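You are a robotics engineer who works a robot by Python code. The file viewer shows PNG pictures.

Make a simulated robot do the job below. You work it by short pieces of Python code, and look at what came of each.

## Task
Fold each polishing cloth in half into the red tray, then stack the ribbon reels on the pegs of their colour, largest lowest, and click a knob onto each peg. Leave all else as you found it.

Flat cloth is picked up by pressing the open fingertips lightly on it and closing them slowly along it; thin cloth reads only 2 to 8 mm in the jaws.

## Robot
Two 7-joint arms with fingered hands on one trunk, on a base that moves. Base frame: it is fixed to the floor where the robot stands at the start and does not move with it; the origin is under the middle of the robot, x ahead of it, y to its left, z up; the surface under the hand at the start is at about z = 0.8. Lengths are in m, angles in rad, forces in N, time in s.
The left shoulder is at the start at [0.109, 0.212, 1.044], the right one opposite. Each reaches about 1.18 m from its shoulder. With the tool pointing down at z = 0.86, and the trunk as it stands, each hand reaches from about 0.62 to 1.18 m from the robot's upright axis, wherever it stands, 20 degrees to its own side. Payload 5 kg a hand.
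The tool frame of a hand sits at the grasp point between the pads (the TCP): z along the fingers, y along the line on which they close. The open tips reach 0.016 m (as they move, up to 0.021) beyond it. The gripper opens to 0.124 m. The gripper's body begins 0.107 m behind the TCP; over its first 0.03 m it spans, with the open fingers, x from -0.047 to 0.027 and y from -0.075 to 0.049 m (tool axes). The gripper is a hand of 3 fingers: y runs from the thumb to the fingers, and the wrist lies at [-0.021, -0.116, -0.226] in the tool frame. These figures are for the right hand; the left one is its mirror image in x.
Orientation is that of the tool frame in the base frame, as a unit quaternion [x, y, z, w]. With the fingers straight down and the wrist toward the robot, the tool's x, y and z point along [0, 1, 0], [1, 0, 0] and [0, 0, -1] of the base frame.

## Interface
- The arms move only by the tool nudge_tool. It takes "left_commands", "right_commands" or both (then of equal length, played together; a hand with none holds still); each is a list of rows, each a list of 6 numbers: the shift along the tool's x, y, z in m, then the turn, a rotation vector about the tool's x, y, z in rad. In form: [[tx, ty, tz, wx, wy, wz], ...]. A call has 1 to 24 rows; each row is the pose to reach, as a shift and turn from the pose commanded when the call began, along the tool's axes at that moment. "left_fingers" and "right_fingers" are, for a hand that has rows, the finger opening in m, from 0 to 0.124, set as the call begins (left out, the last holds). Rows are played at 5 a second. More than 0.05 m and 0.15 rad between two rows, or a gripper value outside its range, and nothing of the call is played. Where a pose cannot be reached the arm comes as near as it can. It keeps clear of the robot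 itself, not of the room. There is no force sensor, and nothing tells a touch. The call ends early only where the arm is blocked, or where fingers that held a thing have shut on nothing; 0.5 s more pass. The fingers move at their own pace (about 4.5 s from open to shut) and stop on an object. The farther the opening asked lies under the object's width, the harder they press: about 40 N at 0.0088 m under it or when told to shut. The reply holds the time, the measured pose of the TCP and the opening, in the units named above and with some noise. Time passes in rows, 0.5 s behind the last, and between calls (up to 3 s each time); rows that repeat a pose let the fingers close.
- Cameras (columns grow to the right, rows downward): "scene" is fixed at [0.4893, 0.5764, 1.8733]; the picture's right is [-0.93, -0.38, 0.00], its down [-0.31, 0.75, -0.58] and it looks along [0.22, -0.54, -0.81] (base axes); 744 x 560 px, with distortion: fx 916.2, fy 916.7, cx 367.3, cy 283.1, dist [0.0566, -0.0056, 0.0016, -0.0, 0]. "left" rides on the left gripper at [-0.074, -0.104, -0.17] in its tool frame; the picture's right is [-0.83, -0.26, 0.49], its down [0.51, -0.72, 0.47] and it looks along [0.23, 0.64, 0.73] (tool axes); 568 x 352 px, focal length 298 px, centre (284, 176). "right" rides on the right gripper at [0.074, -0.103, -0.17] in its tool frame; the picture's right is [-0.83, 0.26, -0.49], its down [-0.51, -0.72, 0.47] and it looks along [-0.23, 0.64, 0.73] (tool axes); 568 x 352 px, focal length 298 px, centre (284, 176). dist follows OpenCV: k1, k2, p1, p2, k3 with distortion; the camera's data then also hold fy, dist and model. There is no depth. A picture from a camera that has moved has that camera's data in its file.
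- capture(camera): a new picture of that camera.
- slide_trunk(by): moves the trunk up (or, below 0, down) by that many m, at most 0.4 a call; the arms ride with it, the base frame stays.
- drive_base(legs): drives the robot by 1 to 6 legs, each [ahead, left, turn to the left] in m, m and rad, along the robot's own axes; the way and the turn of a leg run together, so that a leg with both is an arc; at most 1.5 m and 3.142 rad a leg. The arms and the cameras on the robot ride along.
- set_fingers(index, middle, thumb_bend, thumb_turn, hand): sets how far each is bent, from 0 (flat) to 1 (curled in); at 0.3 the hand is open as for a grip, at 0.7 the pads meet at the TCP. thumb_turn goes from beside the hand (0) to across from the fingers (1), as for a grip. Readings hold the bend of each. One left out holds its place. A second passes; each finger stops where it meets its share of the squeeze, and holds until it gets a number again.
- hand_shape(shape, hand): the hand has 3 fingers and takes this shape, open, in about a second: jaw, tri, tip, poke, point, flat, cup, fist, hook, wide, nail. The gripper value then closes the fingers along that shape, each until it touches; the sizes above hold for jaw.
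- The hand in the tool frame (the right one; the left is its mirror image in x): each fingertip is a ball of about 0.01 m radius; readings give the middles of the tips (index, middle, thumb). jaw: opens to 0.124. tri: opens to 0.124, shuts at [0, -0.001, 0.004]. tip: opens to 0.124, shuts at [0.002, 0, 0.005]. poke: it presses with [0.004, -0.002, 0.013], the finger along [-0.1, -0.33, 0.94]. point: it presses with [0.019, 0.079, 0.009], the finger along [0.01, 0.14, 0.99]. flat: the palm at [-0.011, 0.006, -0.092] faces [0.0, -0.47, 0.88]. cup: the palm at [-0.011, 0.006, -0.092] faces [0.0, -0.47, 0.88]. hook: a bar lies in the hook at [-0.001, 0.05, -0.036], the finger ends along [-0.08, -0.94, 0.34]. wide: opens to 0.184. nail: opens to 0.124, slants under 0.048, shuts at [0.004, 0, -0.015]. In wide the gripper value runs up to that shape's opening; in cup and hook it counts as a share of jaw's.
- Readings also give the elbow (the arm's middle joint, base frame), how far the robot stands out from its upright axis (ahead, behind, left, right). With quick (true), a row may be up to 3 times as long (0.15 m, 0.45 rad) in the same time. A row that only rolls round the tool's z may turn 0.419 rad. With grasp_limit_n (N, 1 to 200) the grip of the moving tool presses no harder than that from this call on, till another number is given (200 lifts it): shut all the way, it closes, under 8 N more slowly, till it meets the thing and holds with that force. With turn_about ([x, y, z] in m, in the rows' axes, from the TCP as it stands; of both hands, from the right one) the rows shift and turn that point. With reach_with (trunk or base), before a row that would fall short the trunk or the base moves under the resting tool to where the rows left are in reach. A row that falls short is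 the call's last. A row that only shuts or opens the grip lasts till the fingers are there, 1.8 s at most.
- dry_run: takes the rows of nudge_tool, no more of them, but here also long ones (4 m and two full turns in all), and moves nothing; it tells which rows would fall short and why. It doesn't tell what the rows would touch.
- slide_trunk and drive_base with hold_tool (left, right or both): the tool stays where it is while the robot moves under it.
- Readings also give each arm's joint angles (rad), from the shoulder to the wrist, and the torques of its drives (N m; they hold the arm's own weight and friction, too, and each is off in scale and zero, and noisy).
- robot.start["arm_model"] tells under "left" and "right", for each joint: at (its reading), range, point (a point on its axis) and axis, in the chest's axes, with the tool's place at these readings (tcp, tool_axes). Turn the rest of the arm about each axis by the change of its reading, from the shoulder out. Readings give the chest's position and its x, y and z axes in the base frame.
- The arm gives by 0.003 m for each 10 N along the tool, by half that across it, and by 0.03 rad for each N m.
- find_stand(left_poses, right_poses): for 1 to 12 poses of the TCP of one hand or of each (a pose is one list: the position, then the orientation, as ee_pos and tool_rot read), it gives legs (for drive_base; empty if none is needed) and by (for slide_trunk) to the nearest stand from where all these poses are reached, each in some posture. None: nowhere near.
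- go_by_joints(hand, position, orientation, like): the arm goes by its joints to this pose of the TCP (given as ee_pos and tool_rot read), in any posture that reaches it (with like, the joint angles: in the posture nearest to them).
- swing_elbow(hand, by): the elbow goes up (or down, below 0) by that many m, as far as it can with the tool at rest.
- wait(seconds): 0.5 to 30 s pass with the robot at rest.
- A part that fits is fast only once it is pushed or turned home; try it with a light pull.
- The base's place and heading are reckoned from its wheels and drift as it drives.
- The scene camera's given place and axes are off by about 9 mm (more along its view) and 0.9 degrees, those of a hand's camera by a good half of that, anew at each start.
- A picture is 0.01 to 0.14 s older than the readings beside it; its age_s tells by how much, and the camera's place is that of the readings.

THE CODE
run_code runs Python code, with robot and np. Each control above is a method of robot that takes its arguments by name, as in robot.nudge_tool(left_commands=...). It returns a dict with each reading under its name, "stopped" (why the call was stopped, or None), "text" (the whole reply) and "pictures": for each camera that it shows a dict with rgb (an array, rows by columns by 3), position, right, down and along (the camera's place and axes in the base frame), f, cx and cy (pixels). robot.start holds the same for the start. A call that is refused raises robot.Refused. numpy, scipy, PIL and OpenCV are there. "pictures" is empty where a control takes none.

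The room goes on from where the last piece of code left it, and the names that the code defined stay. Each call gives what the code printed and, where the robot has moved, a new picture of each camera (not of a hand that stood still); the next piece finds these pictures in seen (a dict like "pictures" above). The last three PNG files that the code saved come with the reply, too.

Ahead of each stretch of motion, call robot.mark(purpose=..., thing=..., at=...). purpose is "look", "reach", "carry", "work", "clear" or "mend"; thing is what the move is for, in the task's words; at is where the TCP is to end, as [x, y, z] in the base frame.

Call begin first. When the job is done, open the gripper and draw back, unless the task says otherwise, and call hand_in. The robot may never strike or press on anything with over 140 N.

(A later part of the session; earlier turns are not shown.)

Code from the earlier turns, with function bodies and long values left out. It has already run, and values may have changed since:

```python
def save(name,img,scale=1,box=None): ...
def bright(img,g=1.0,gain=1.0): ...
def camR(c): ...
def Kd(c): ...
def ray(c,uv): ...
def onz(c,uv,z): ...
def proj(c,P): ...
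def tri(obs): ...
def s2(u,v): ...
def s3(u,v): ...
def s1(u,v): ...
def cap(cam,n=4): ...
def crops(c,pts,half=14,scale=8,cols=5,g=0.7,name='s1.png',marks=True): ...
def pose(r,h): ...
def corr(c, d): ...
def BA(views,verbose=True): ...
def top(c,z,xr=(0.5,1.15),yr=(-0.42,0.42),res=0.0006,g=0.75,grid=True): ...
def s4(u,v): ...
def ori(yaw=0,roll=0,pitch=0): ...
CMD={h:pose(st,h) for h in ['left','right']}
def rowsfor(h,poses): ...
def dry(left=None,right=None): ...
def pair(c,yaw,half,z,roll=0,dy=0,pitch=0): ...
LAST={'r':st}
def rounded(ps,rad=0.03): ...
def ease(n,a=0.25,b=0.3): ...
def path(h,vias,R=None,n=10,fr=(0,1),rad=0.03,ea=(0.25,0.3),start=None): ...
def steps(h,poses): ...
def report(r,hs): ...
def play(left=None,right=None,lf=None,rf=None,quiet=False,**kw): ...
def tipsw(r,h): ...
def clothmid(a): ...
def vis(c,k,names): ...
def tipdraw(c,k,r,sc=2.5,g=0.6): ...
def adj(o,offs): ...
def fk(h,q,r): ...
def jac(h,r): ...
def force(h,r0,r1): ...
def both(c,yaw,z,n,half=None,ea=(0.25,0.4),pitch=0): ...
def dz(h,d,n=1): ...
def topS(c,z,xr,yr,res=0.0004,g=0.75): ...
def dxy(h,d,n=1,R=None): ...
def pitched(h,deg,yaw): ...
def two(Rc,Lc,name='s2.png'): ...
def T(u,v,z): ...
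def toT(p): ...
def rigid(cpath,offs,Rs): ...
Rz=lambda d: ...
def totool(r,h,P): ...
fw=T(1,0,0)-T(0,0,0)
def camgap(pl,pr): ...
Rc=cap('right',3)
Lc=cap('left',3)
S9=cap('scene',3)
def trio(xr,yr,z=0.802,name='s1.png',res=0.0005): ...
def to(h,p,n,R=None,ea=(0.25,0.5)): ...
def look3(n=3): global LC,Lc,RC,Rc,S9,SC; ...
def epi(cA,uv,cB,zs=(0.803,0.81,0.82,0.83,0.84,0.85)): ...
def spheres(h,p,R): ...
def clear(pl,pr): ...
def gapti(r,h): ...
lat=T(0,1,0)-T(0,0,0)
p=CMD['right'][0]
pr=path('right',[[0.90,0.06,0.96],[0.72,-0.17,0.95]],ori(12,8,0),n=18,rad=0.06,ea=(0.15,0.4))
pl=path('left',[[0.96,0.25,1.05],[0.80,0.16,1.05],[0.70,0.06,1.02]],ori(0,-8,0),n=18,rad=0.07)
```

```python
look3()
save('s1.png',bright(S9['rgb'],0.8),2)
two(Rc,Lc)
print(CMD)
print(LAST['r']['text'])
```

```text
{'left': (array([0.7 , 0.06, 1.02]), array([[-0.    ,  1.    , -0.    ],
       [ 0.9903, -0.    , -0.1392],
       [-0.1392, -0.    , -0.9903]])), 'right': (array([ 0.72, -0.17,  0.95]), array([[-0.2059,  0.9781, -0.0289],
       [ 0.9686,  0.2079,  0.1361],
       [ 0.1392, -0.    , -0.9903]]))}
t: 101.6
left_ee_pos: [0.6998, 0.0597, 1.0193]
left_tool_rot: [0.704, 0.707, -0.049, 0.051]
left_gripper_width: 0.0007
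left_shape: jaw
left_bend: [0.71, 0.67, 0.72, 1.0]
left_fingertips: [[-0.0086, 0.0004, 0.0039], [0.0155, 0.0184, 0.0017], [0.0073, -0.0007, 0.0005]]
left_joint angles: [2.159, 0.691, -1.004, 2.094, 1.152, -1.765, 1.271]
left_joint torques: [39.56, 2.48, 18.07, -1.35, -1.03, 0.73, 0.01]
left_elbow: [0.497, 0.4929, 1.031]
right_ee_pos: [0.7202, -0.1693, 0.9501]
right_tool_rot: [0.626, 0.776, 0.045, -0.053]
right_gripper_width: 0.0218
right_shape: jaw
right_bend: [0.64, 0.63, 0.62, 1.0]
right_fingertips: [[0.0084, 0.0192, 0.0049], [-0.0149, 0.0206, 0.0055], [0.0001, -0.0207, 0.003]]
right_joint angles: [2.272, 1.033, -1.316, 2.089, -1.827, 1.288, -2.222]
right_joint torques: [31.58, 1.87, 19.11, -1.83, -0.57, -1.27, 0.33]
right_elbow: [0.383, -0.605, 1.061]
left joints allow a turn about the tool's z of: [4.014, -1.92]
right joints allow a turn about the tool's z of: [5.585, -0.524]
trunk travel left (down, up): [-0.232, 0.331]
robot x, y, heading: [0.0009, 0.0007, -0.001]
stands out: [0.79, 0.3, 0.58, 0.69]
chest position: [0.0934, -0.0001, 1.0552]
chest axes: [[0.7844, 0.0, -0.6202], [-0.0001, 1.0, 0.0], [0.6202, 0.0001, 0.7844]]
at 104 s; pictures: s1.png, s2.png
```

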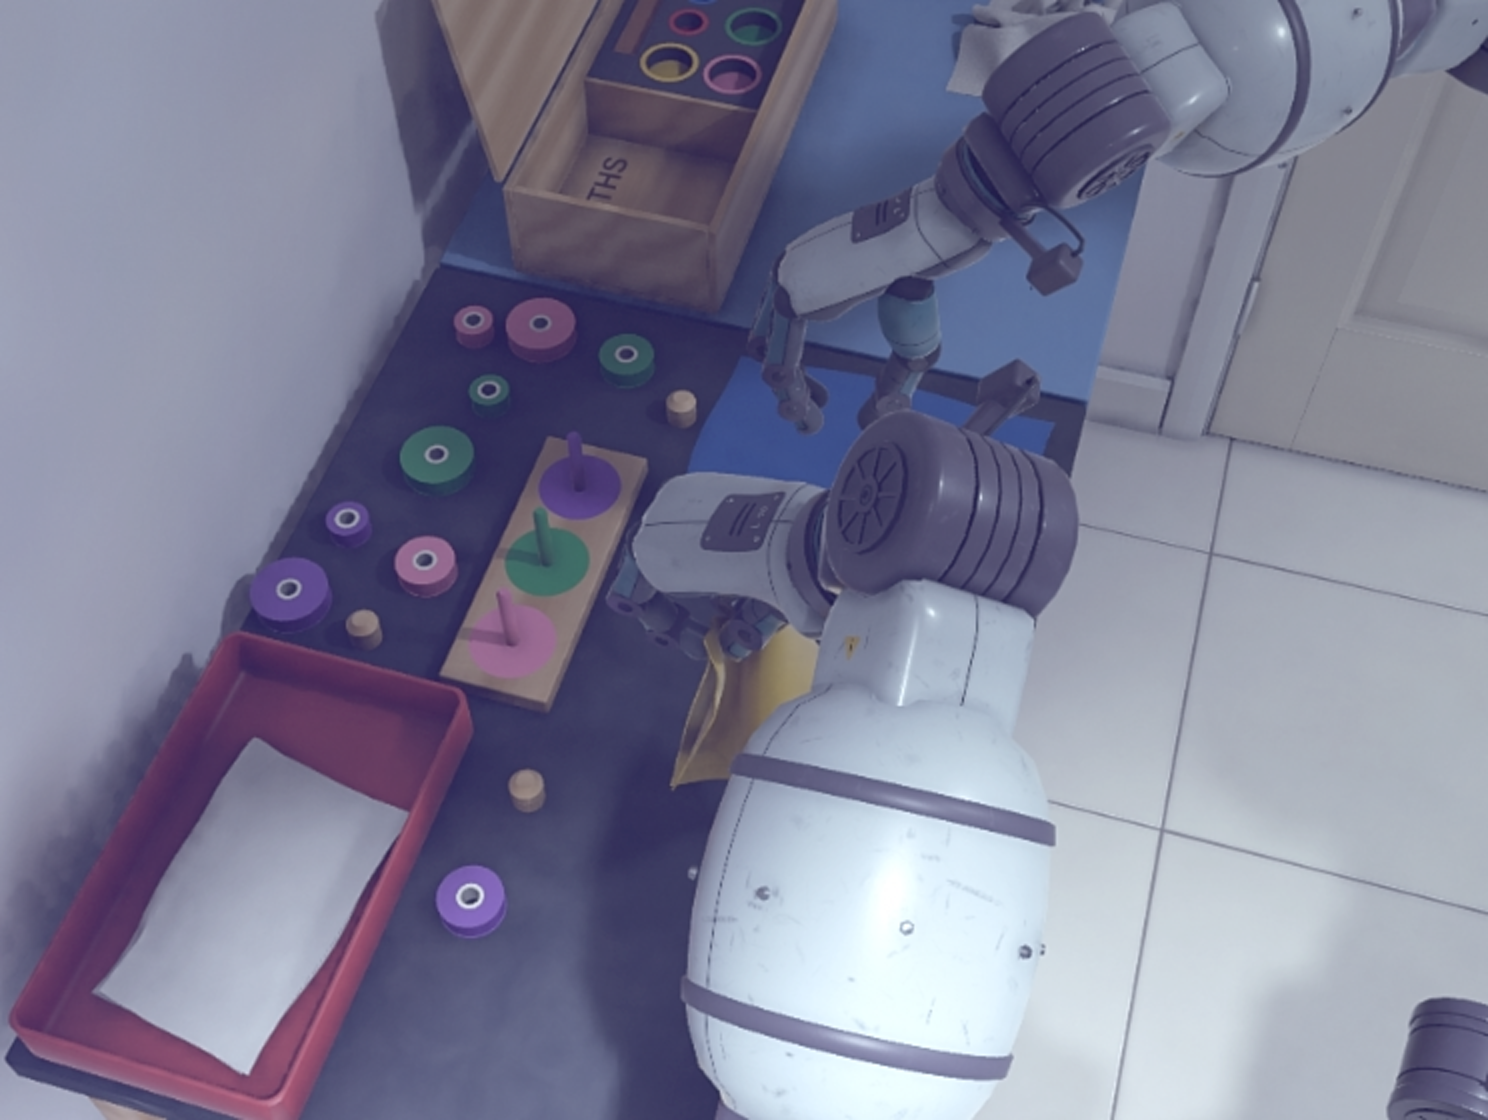

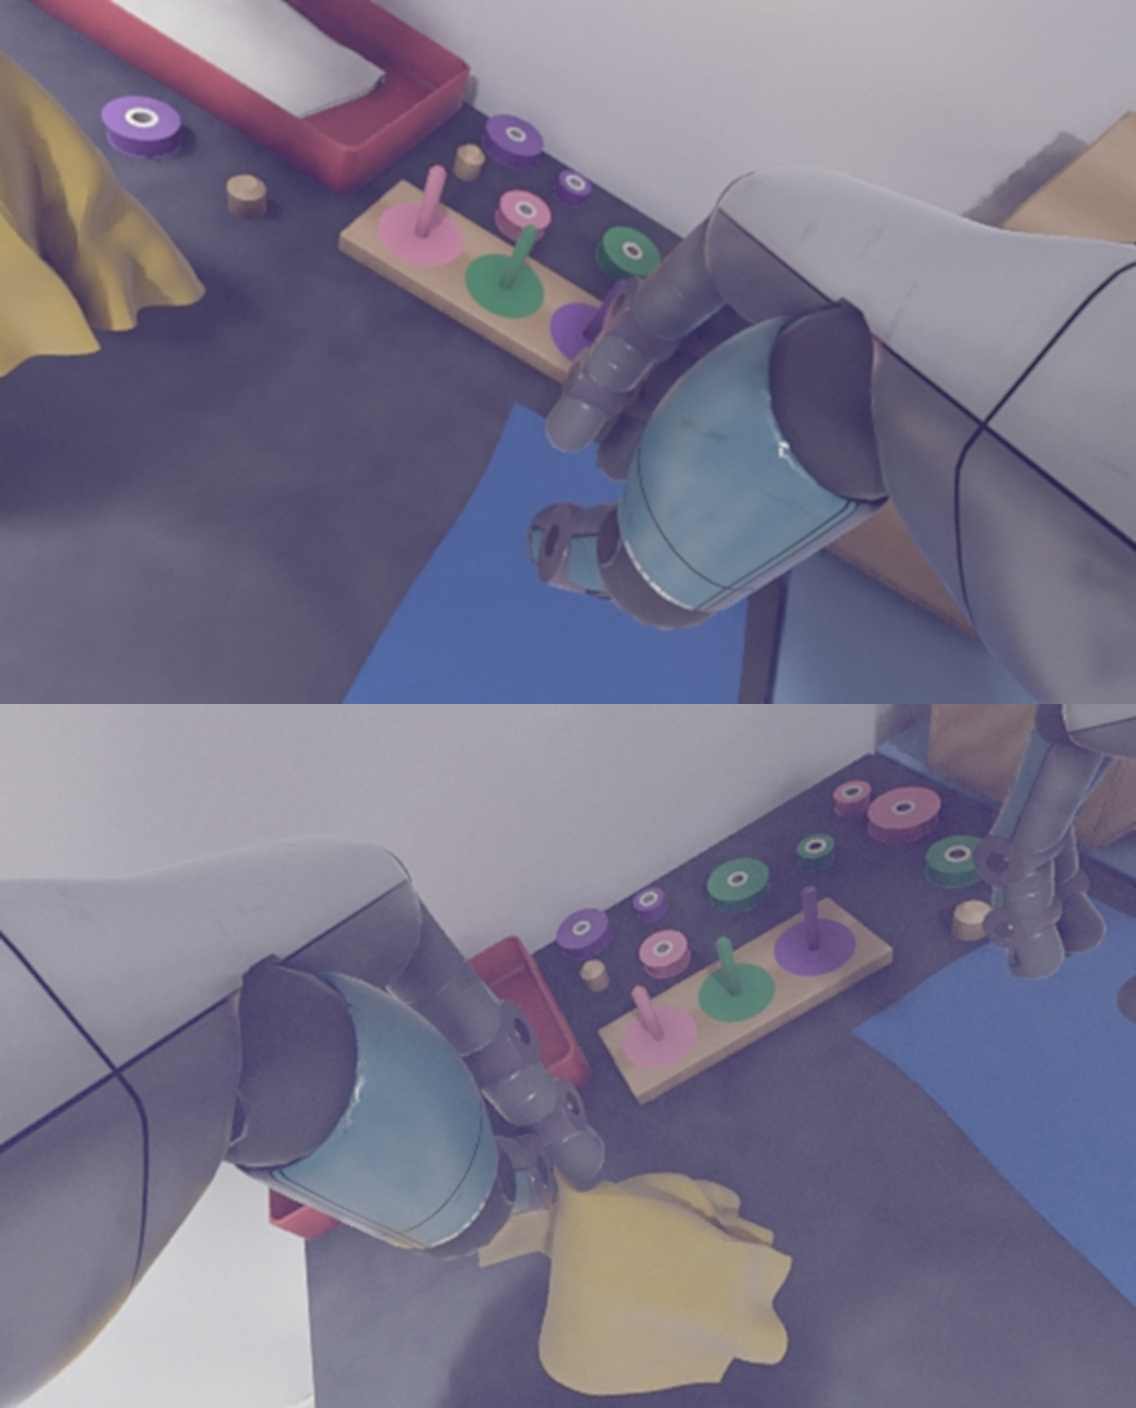

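```python
robot.mark(purpose='mend',thing='yellow polishing cloth',at=[0.692,0.205,0.875])
pl=path('left',[np.array([0.70,0.062,0.972]),np.array([0.696,0.125,0.925]),np.array([0.692,0.205,0.875])],ori(-3,-8,0),n=11,rad=0.03)
print(steps('left',pl),dry(pl))
r=play(pl)
look3()
trio((0.52,0.88),(-0.10,0.32),res=0.0007)
two(Rc,Lc)
```

```text
(np.float64(0.026561088228209823), 0.006400981140671265) every row is in reach
left fingertips at the last pose, as now bent (base frame): [[0.693, 0.195, 0.872], [0.711, 0.219, 0.871], [0.692, 0.213, 0.874]]
t 106.3 stopped None
left pos [0.6925 0.2045 0.8747] err mm [ 0.5 -0.5 -0.3] rot err [-0.002 -0.001  0.001] w 0.001
   tips [[-0.0086, 0.0004, 0.0039], [0.0155, 0.0184, 0.0017], [0.0076, -0.0006, 0.0002]] bend [0.71, 0.66, 0.72, 1.0] tq [31.01, 8.41, 20.08, 2.12, -0.99, 0.94, -0.06]
at 106 s; pictures: scene, left, s1.png, s2.png
```

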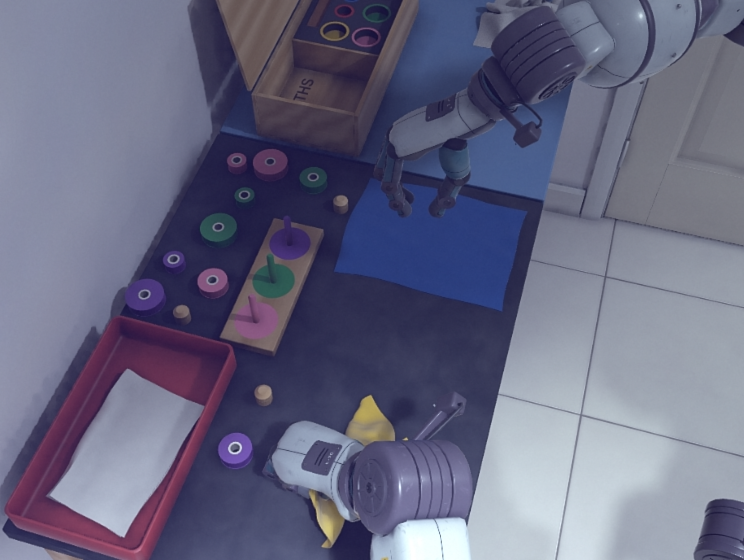

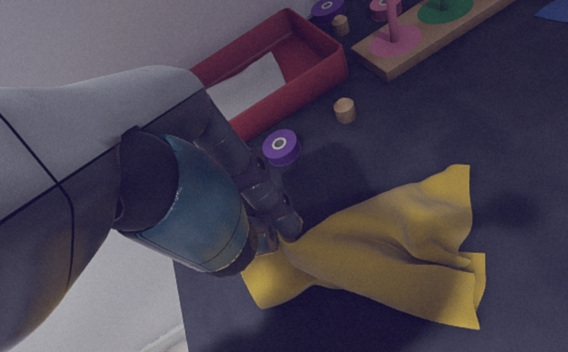

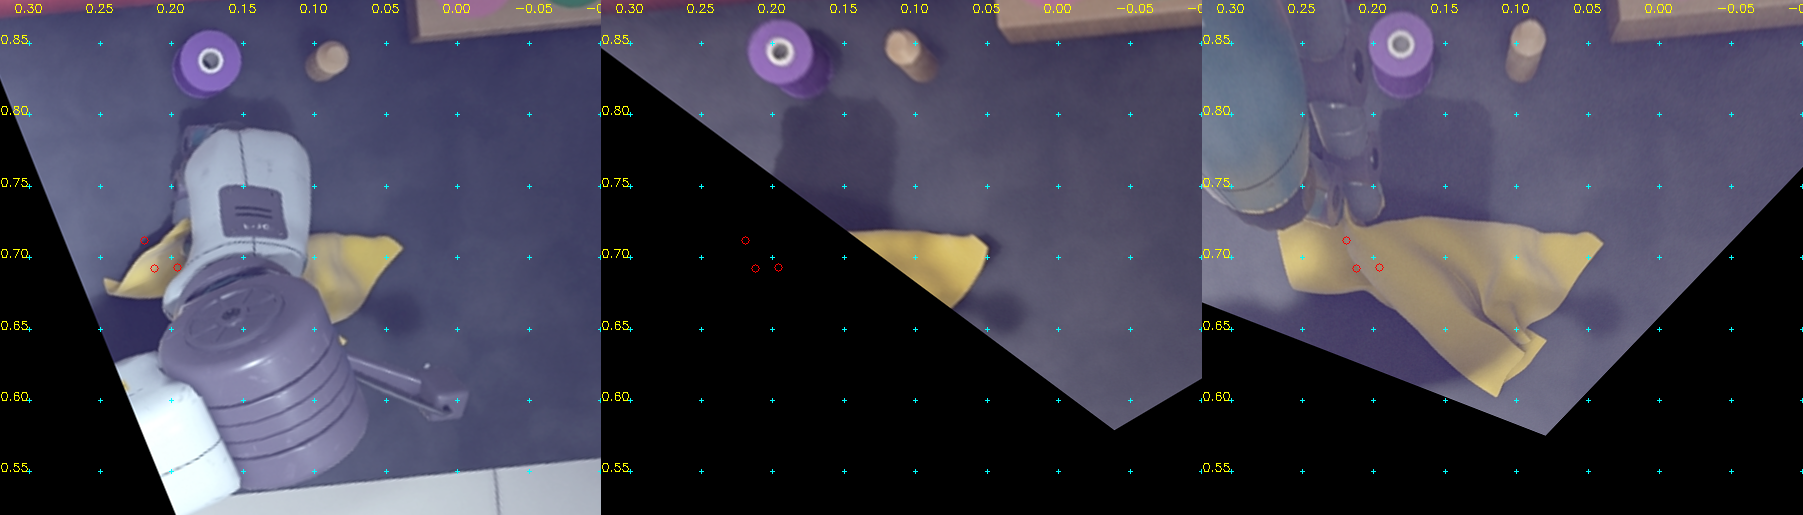

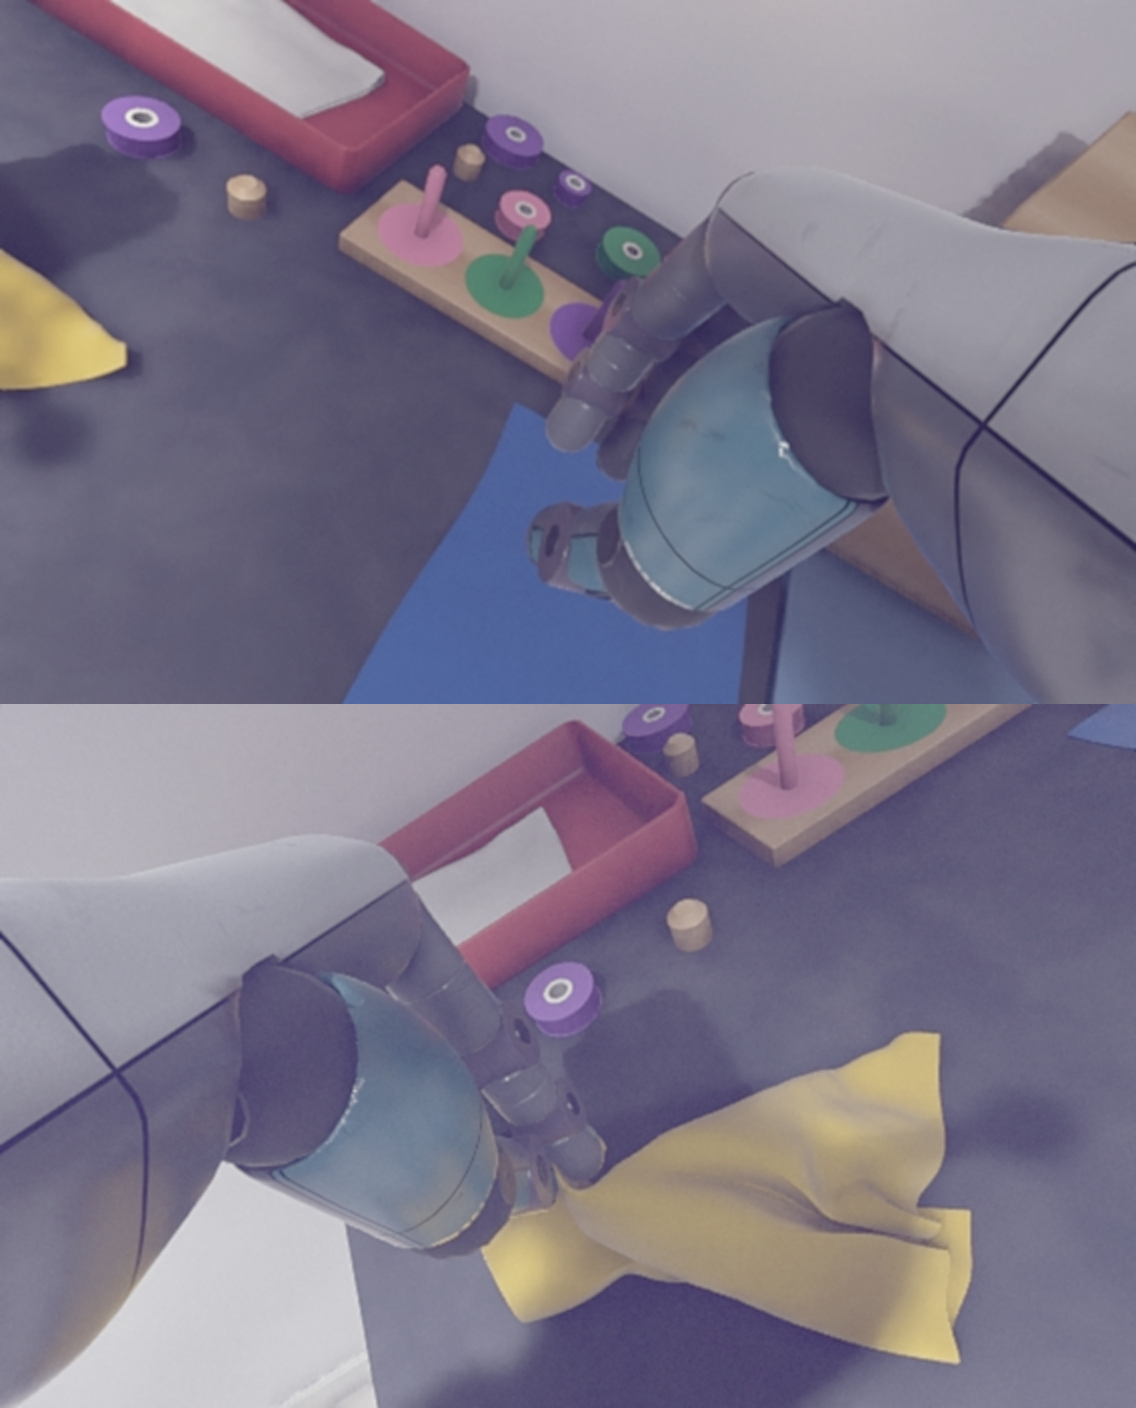

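```python
L8=cap('left',8); S8=cap('scene',6)
def enh(img,lo=1,hi=99.5):
    f=img.astype(float); a=np.percentile(f,lo,axis=(0,1)); b=np.percentile(f,hi,axis=(0,1))
    return np.clip((f-a)/(b-a)*255,0,255).astype(np.uint8)
save('s1.png',enh(L8['rgb'][150:345,230:500]),6)
save('s2.png',enh(S8['rgb'][380:560,280:440]),6)
```

```text
at 106 s; pictures: s1.png, s2.png
```

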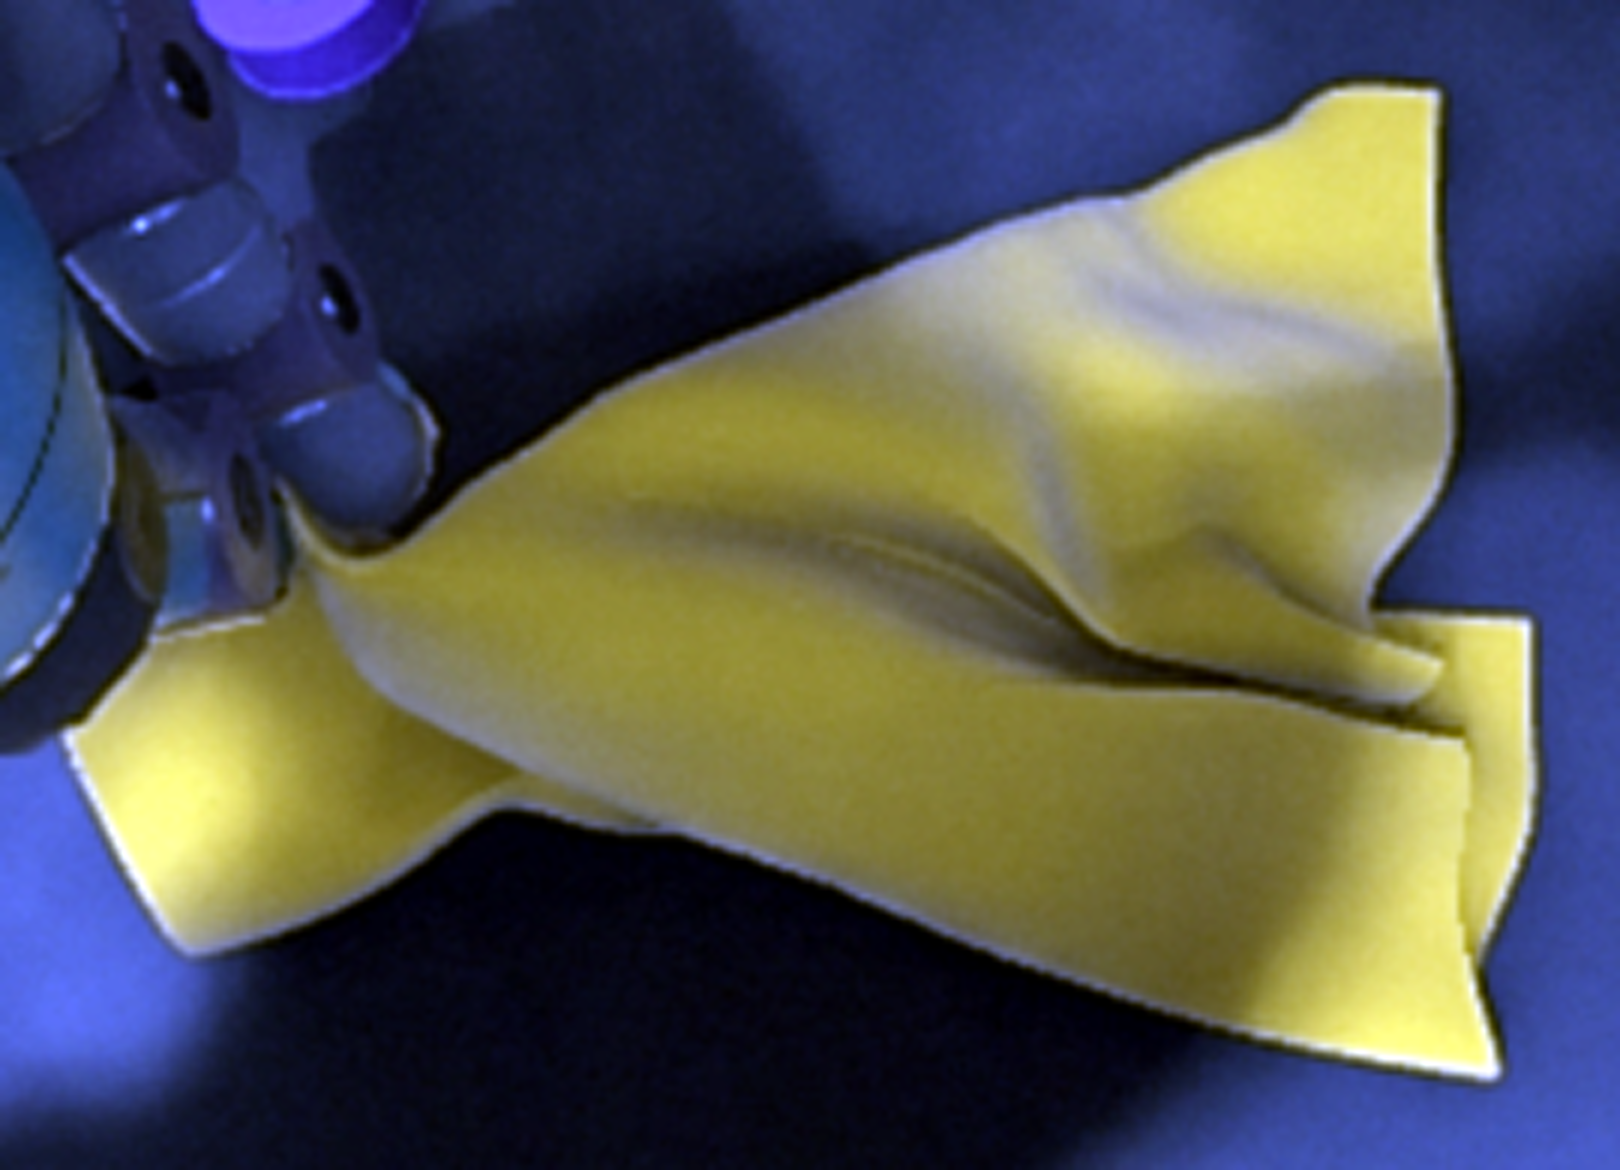

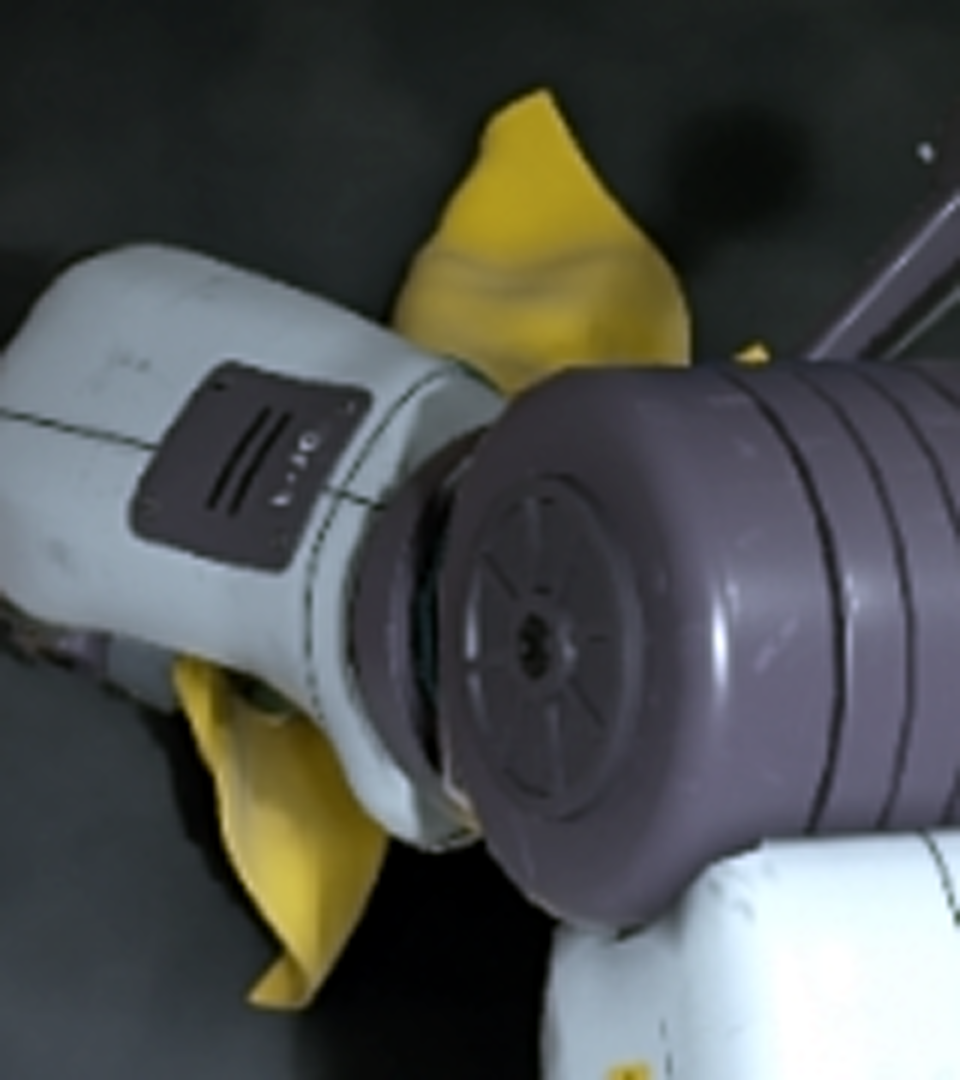

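```python
pr=path('right',[np.array([0.705,0.02,0.885]),np.array([0.698,0.058,0.848])],ori(17,8,0),n=9,rad=0.04)
print(steps('right',pr),dry(None,pr),clear([CMD['left']]*len(pr),pr),camgap([CMD['left']]*len(pr),pr))
g=[(np.array([0.698,0.062,0.812]),ori(17,8,0))]
print(clear([CMD['left']],g),camgap([CMD['left']],g))
```

```text
(np.float64(0.037892580927266675), 0.01303903565692284) every row is in reach
right fingertips at the last pose, as now bent (base frame): [[0.714, 0.072, 0.844], [0.722, 0.051, 0.84], [0.678, 0.052, 0.845]] (np.float64(0.0532), 8, 0, 0) 0.08917881589598513
(np.float64(0.0666), 0, 0, 0) 0.10261109886903427
at 106 s; pictures: scene
```

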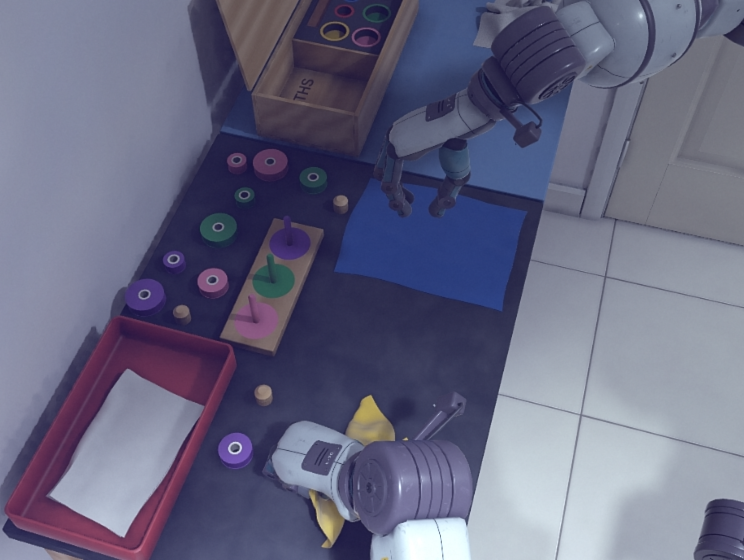

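```python
robot.mark(purpose='reach',thing='yellow polishing cloth',at=[0.698,0.058,0.848])
r=play(None,pr,rf=0.036)
look3(4)
trio((0.58,0.80),(0.0,0.30),z=0.808,res=0.0005)
two(Rc,Lc)
```

```text
t 108.6 stopped None
right pos [0.6985 0.0582 0.8473] err mm [ 0.5  0.2 -0.7] rot err [-0.004  0.     0.001] w 0.0353
   tips [[0.0087, 0.0274, 0.0046], [-0.0147, 0.0283, 0.0047], [0.0008, -0.0289, 0.0023]] bend [0.59, 0.58, 0.58, 1.0] tq [38.7, 2.7, 19.76, 1.95, -1.01, -1.0, 0.38]
at 109 s; pictures: scene, right, s1.png, s2.png
```

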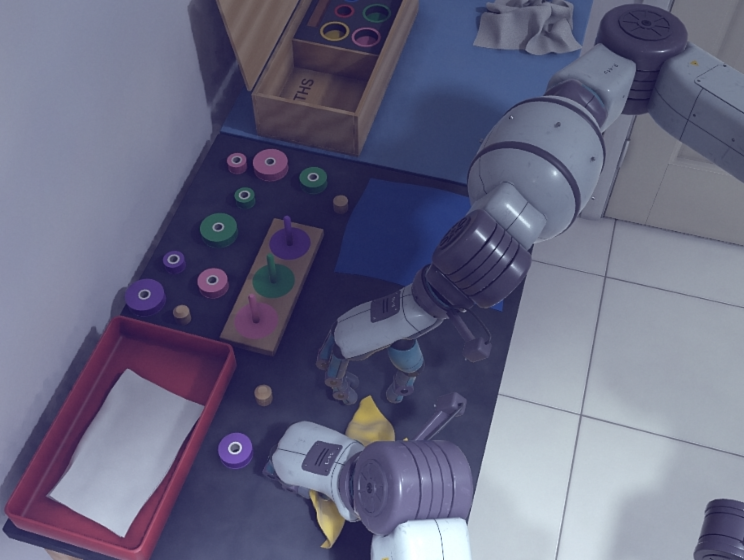

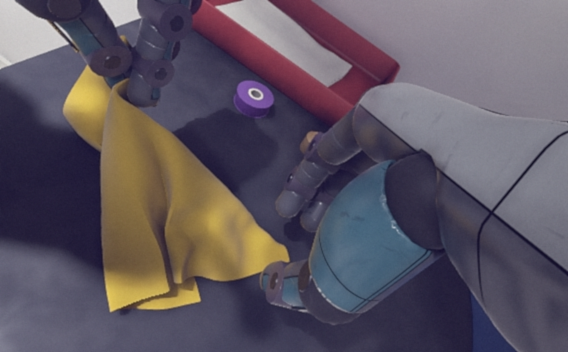

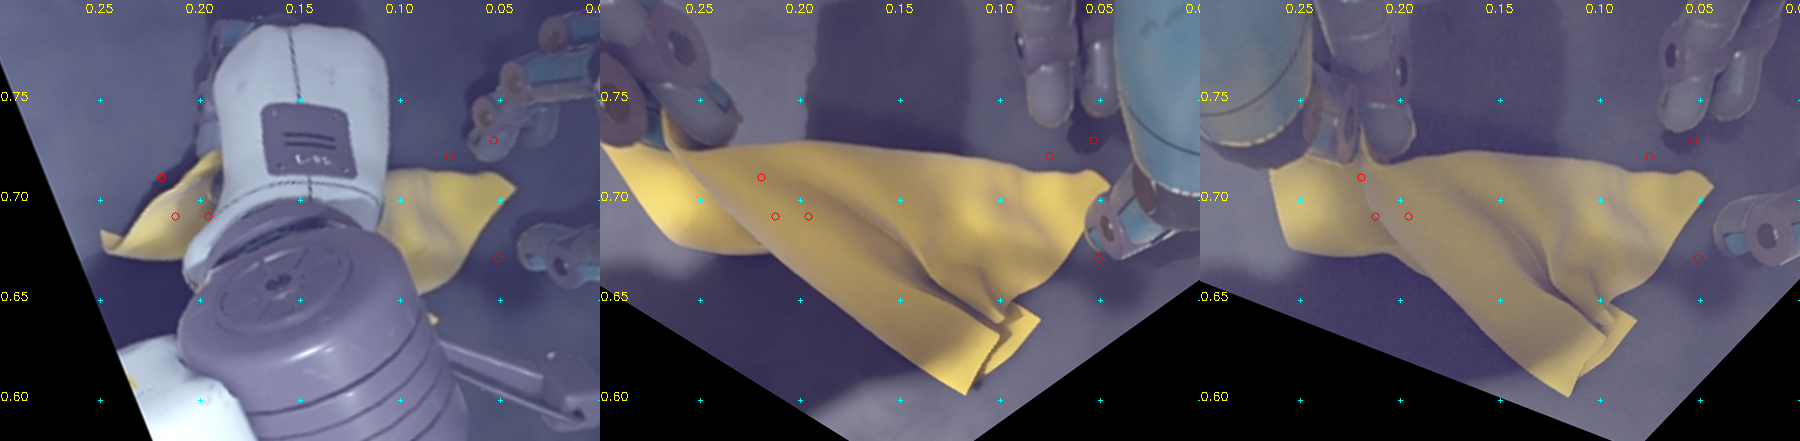

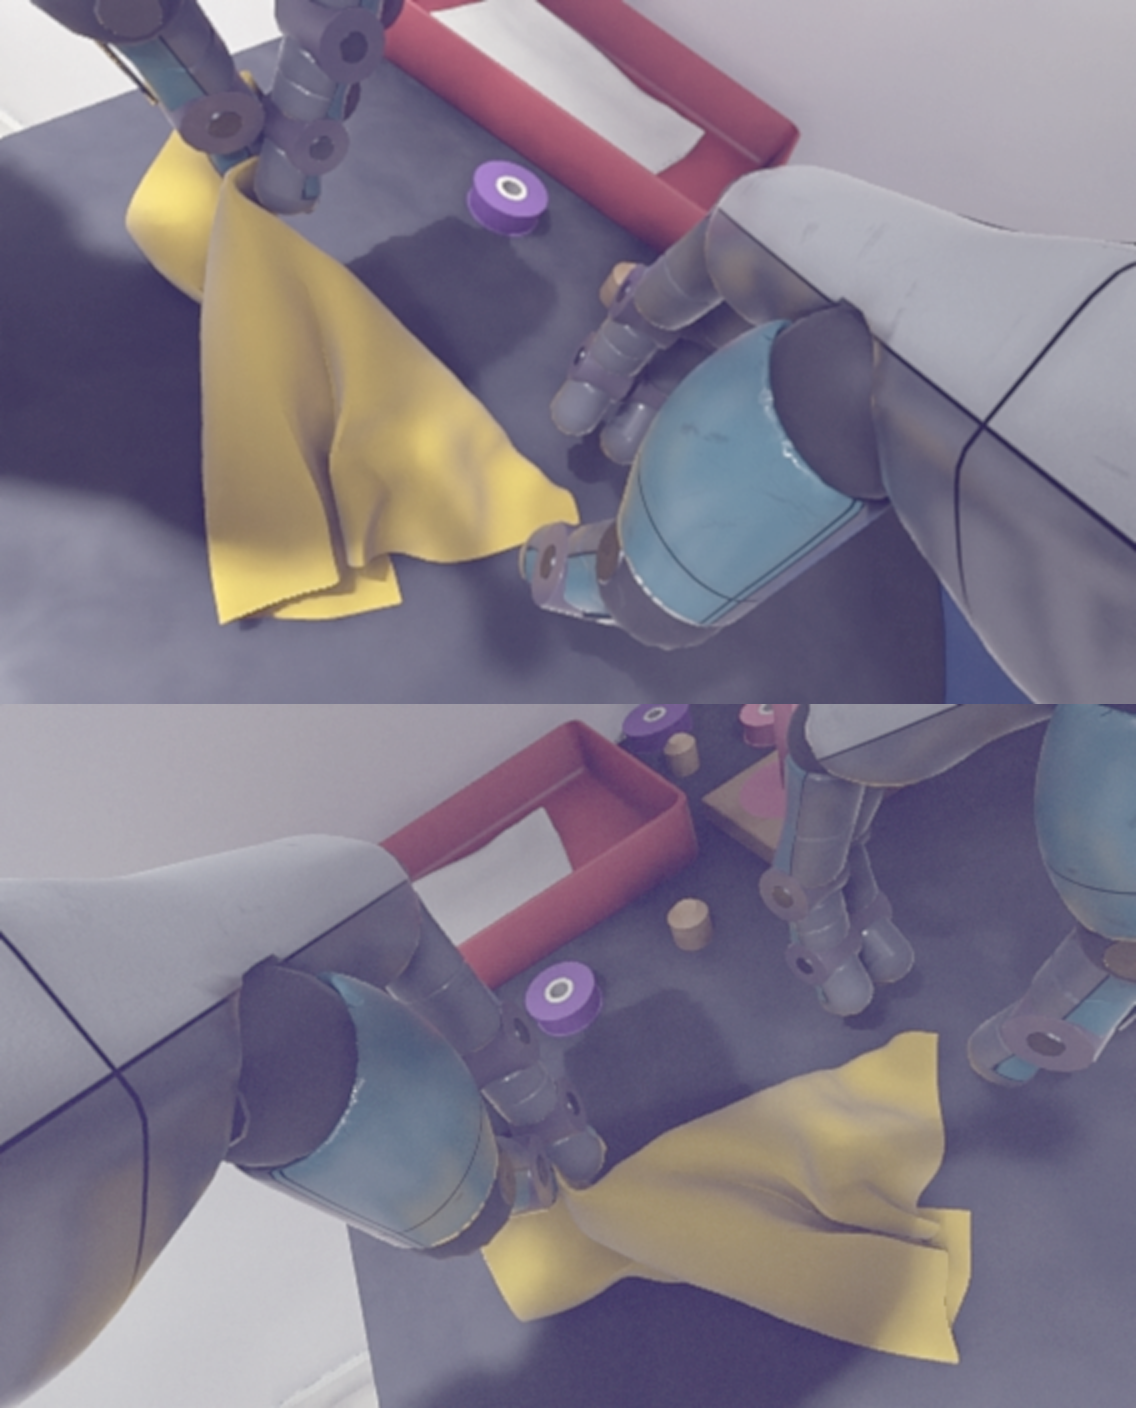

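```python
r0=LAST['r']
tm=np.array(r0['right_fingertips'][1])
R1=ori(12,6,10)
def tcp_for(tip,R,t): return np.array(tip)-R@t
p1=tcp_for([0.697,0.068,0.8086],R1,tm)
R2=ori(16,6,10)
p2=tcp_for([0.770,0.076,0.8086],R2,tm)
a=path('right',[p1+np.array([0,0,0.018]),p1],R1,n=5,fr=(0,0.7),rad=0.012,ea=(0.2,0.6))
b=path('right',[(p1+p2)/2+np.array([0,-0.004,0]),p2],R2,n=8,start=a[-1])
pr=a+b
print(steps('right',pr),dry(None,pr),clear([CMD['left']]*len(pr),pr),camgap([CMD['left']]*len(pr),pr))
print([ (p1+R1@np.array(t)).round(4) for t in r0['right_fingertips']])
```

```text
(np.float64(0.016635369568066136), 0.08707347733828033) every row is in reach
right fingertips at the last pose, as now bent (base frame): [[0.763, 0.098, 0.81], [0.77, 0.076, 0.808], [0.714, 0.074, 0.821]] (np.float64(0.0184), 2, 0, 0) 0.0544359694794162
[array([0.6913, 0.0906, 0.8113]), array([0.697 , 0.068 , 0.8086]), array([0.6394, 0.0702, 0.8224])]
at 109 s; pictures: scene
```

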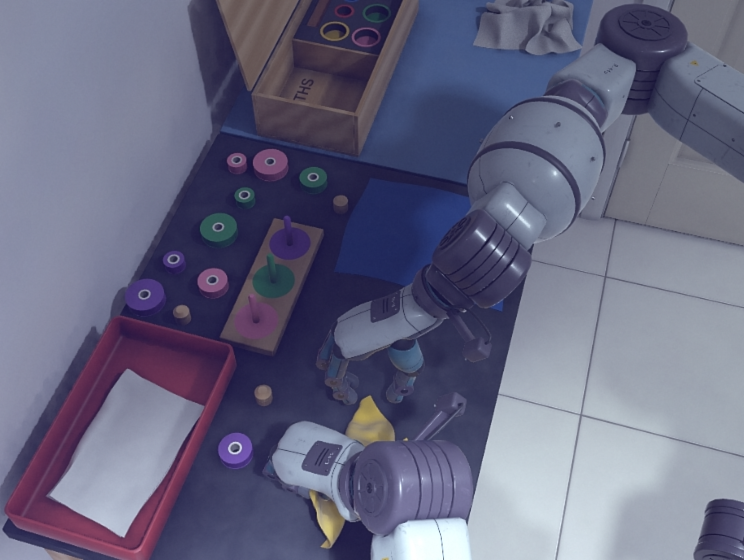

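```python
R1=ori(17,8,8)
p1=tcp_for([0.697,0.068,0.8086],R1,tm)
p2=tcp_for([0.770,0.076,0.8086],R1,tm)
a=path('right',[p1+np.array([0,0,0.018]),p1],R1,n=5,fr=(0,0.7),rad=0.012,ea=(0.2,0.6))
b=path('right',[(p1+p2)/2+np.array([0,-0.004,0]),p2],R1,n=8,start=a[-1])
pr=a+b
print(steps('right',pr),clear([CMD['left']]*len(pr),pr))
robot.mark(purpose='work',thing='yellow polishing cloth',at=p2.round(3).tolist())
r=play(None,pr)
print(force('right',r0,r))
look3(4)
trio((0.56,0.84),(0.0,0.30),z=0.805,res=0.0005)
two(Rc,Lc)
```

```text
(np.float64(0.016498116487251833), 0.06447201353338569) (np.float64(0.0361), 2, 0, 0)
t 111.4 stopped None
right pos [0.7405 0.081  0.819 ] err mm [ 0.6  0.2 -0.2] rot err [ 0.    -0.001  0.   ] w 0.037
   tips [[0.0087, 0.0274, 0.0046], [-0.0147, 0.0283, 0.0047], [0.0001, -0.029, 0.002]] bend [0.59, 0.59, 0.58, 1.0] tq [42.07, 2.07, 20.73, 2.92, -0.76, -1.02, 0.34]
[ 2.2833  1.0199 -4.4992]
at 111 s; pictures: scene, right, s1.png, s2.png
```

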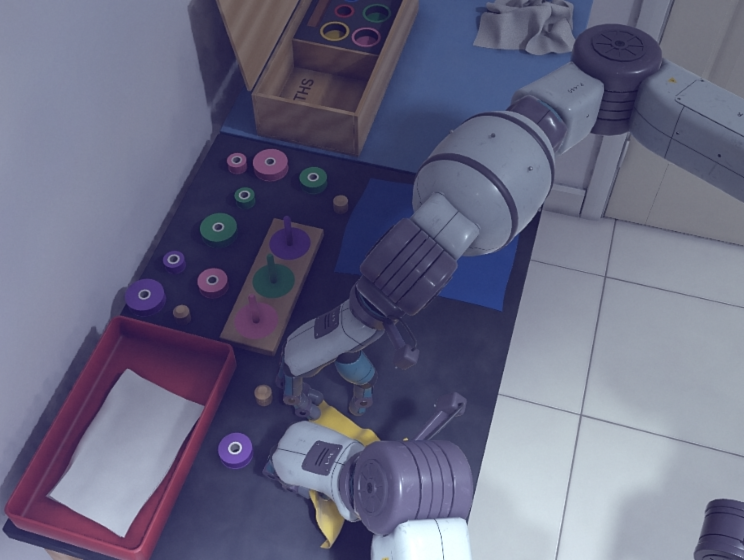

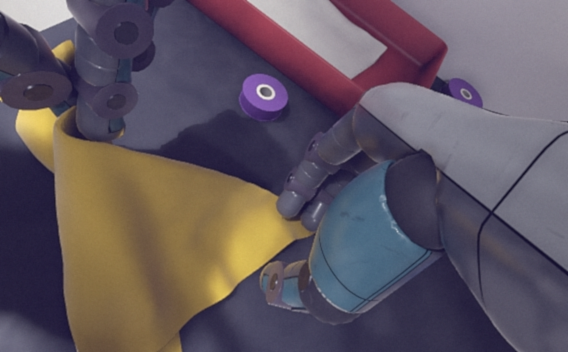

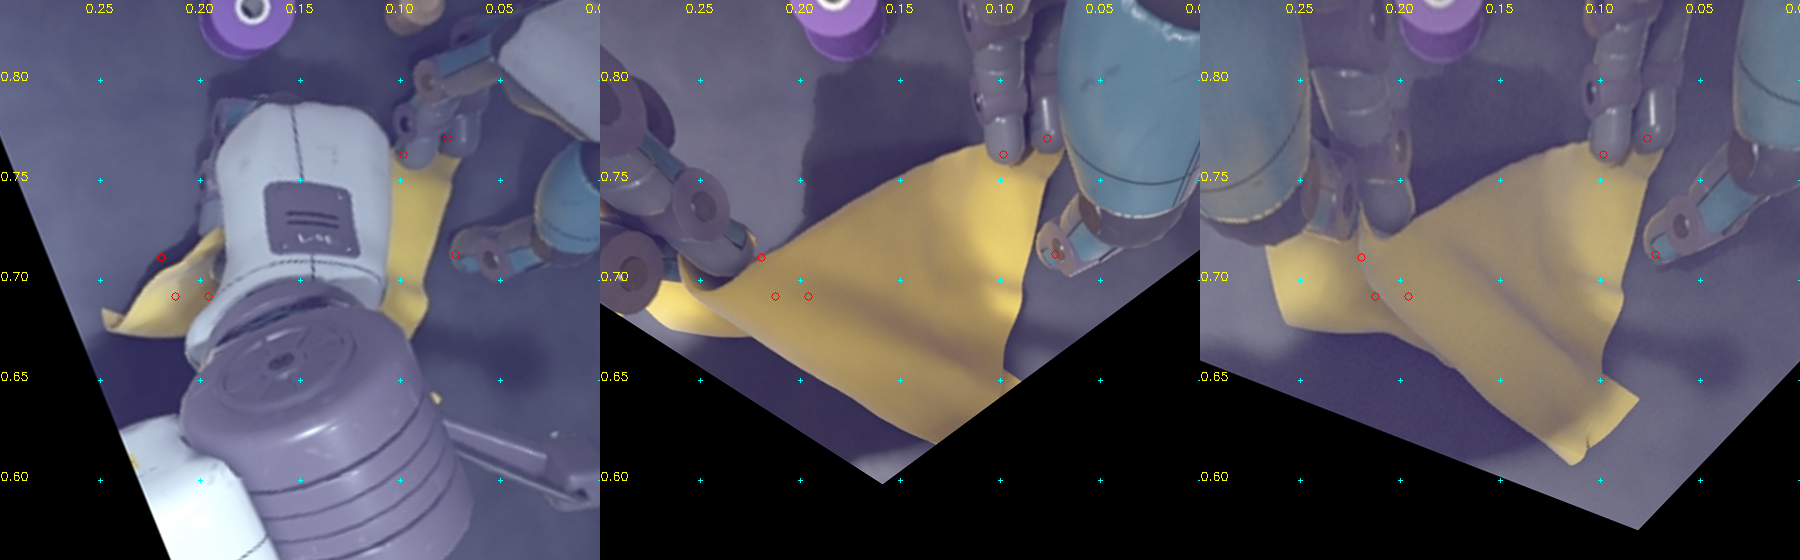

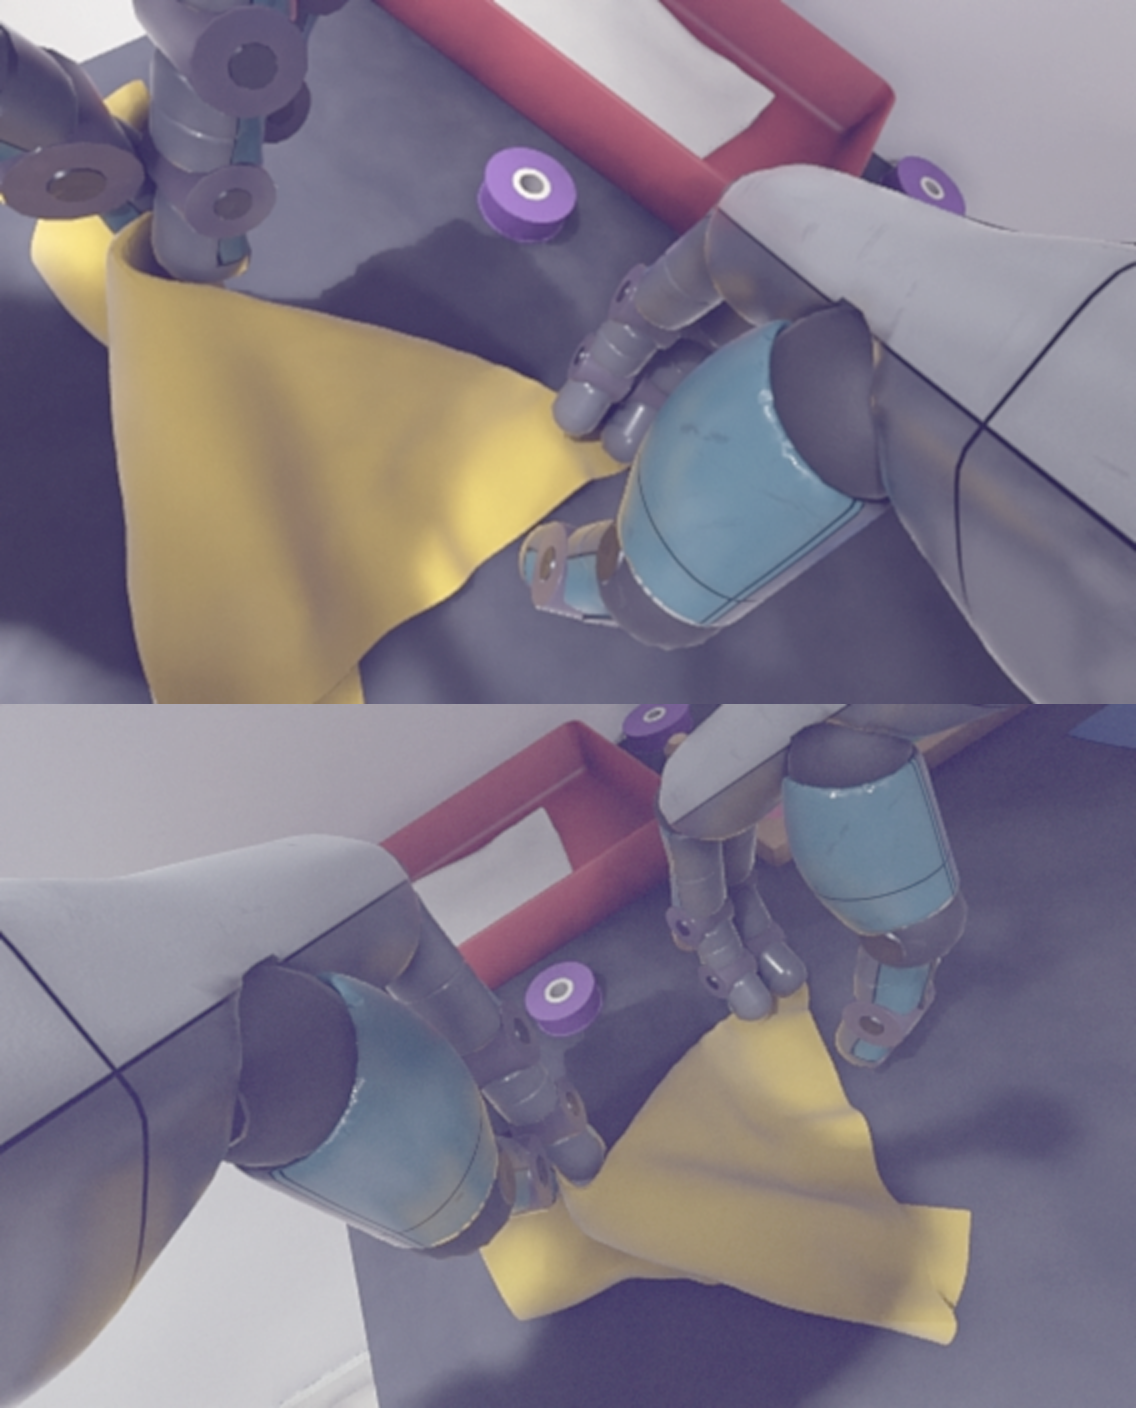

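```python
L8=cap('left',8); R8=cap('right',6); S8=cap('scene',6)
save('s1.png',enh(L8['rgb'][115:335,290:500]),6)
save('s2.png',enh(R8['rgb'][150:352,130:360]),5)
save('s3.png',enh(S8['rgb'][370:460,280:420]),8)
```

```text
at 111 s; pictures: s1.png, s2.png, s3.png
```

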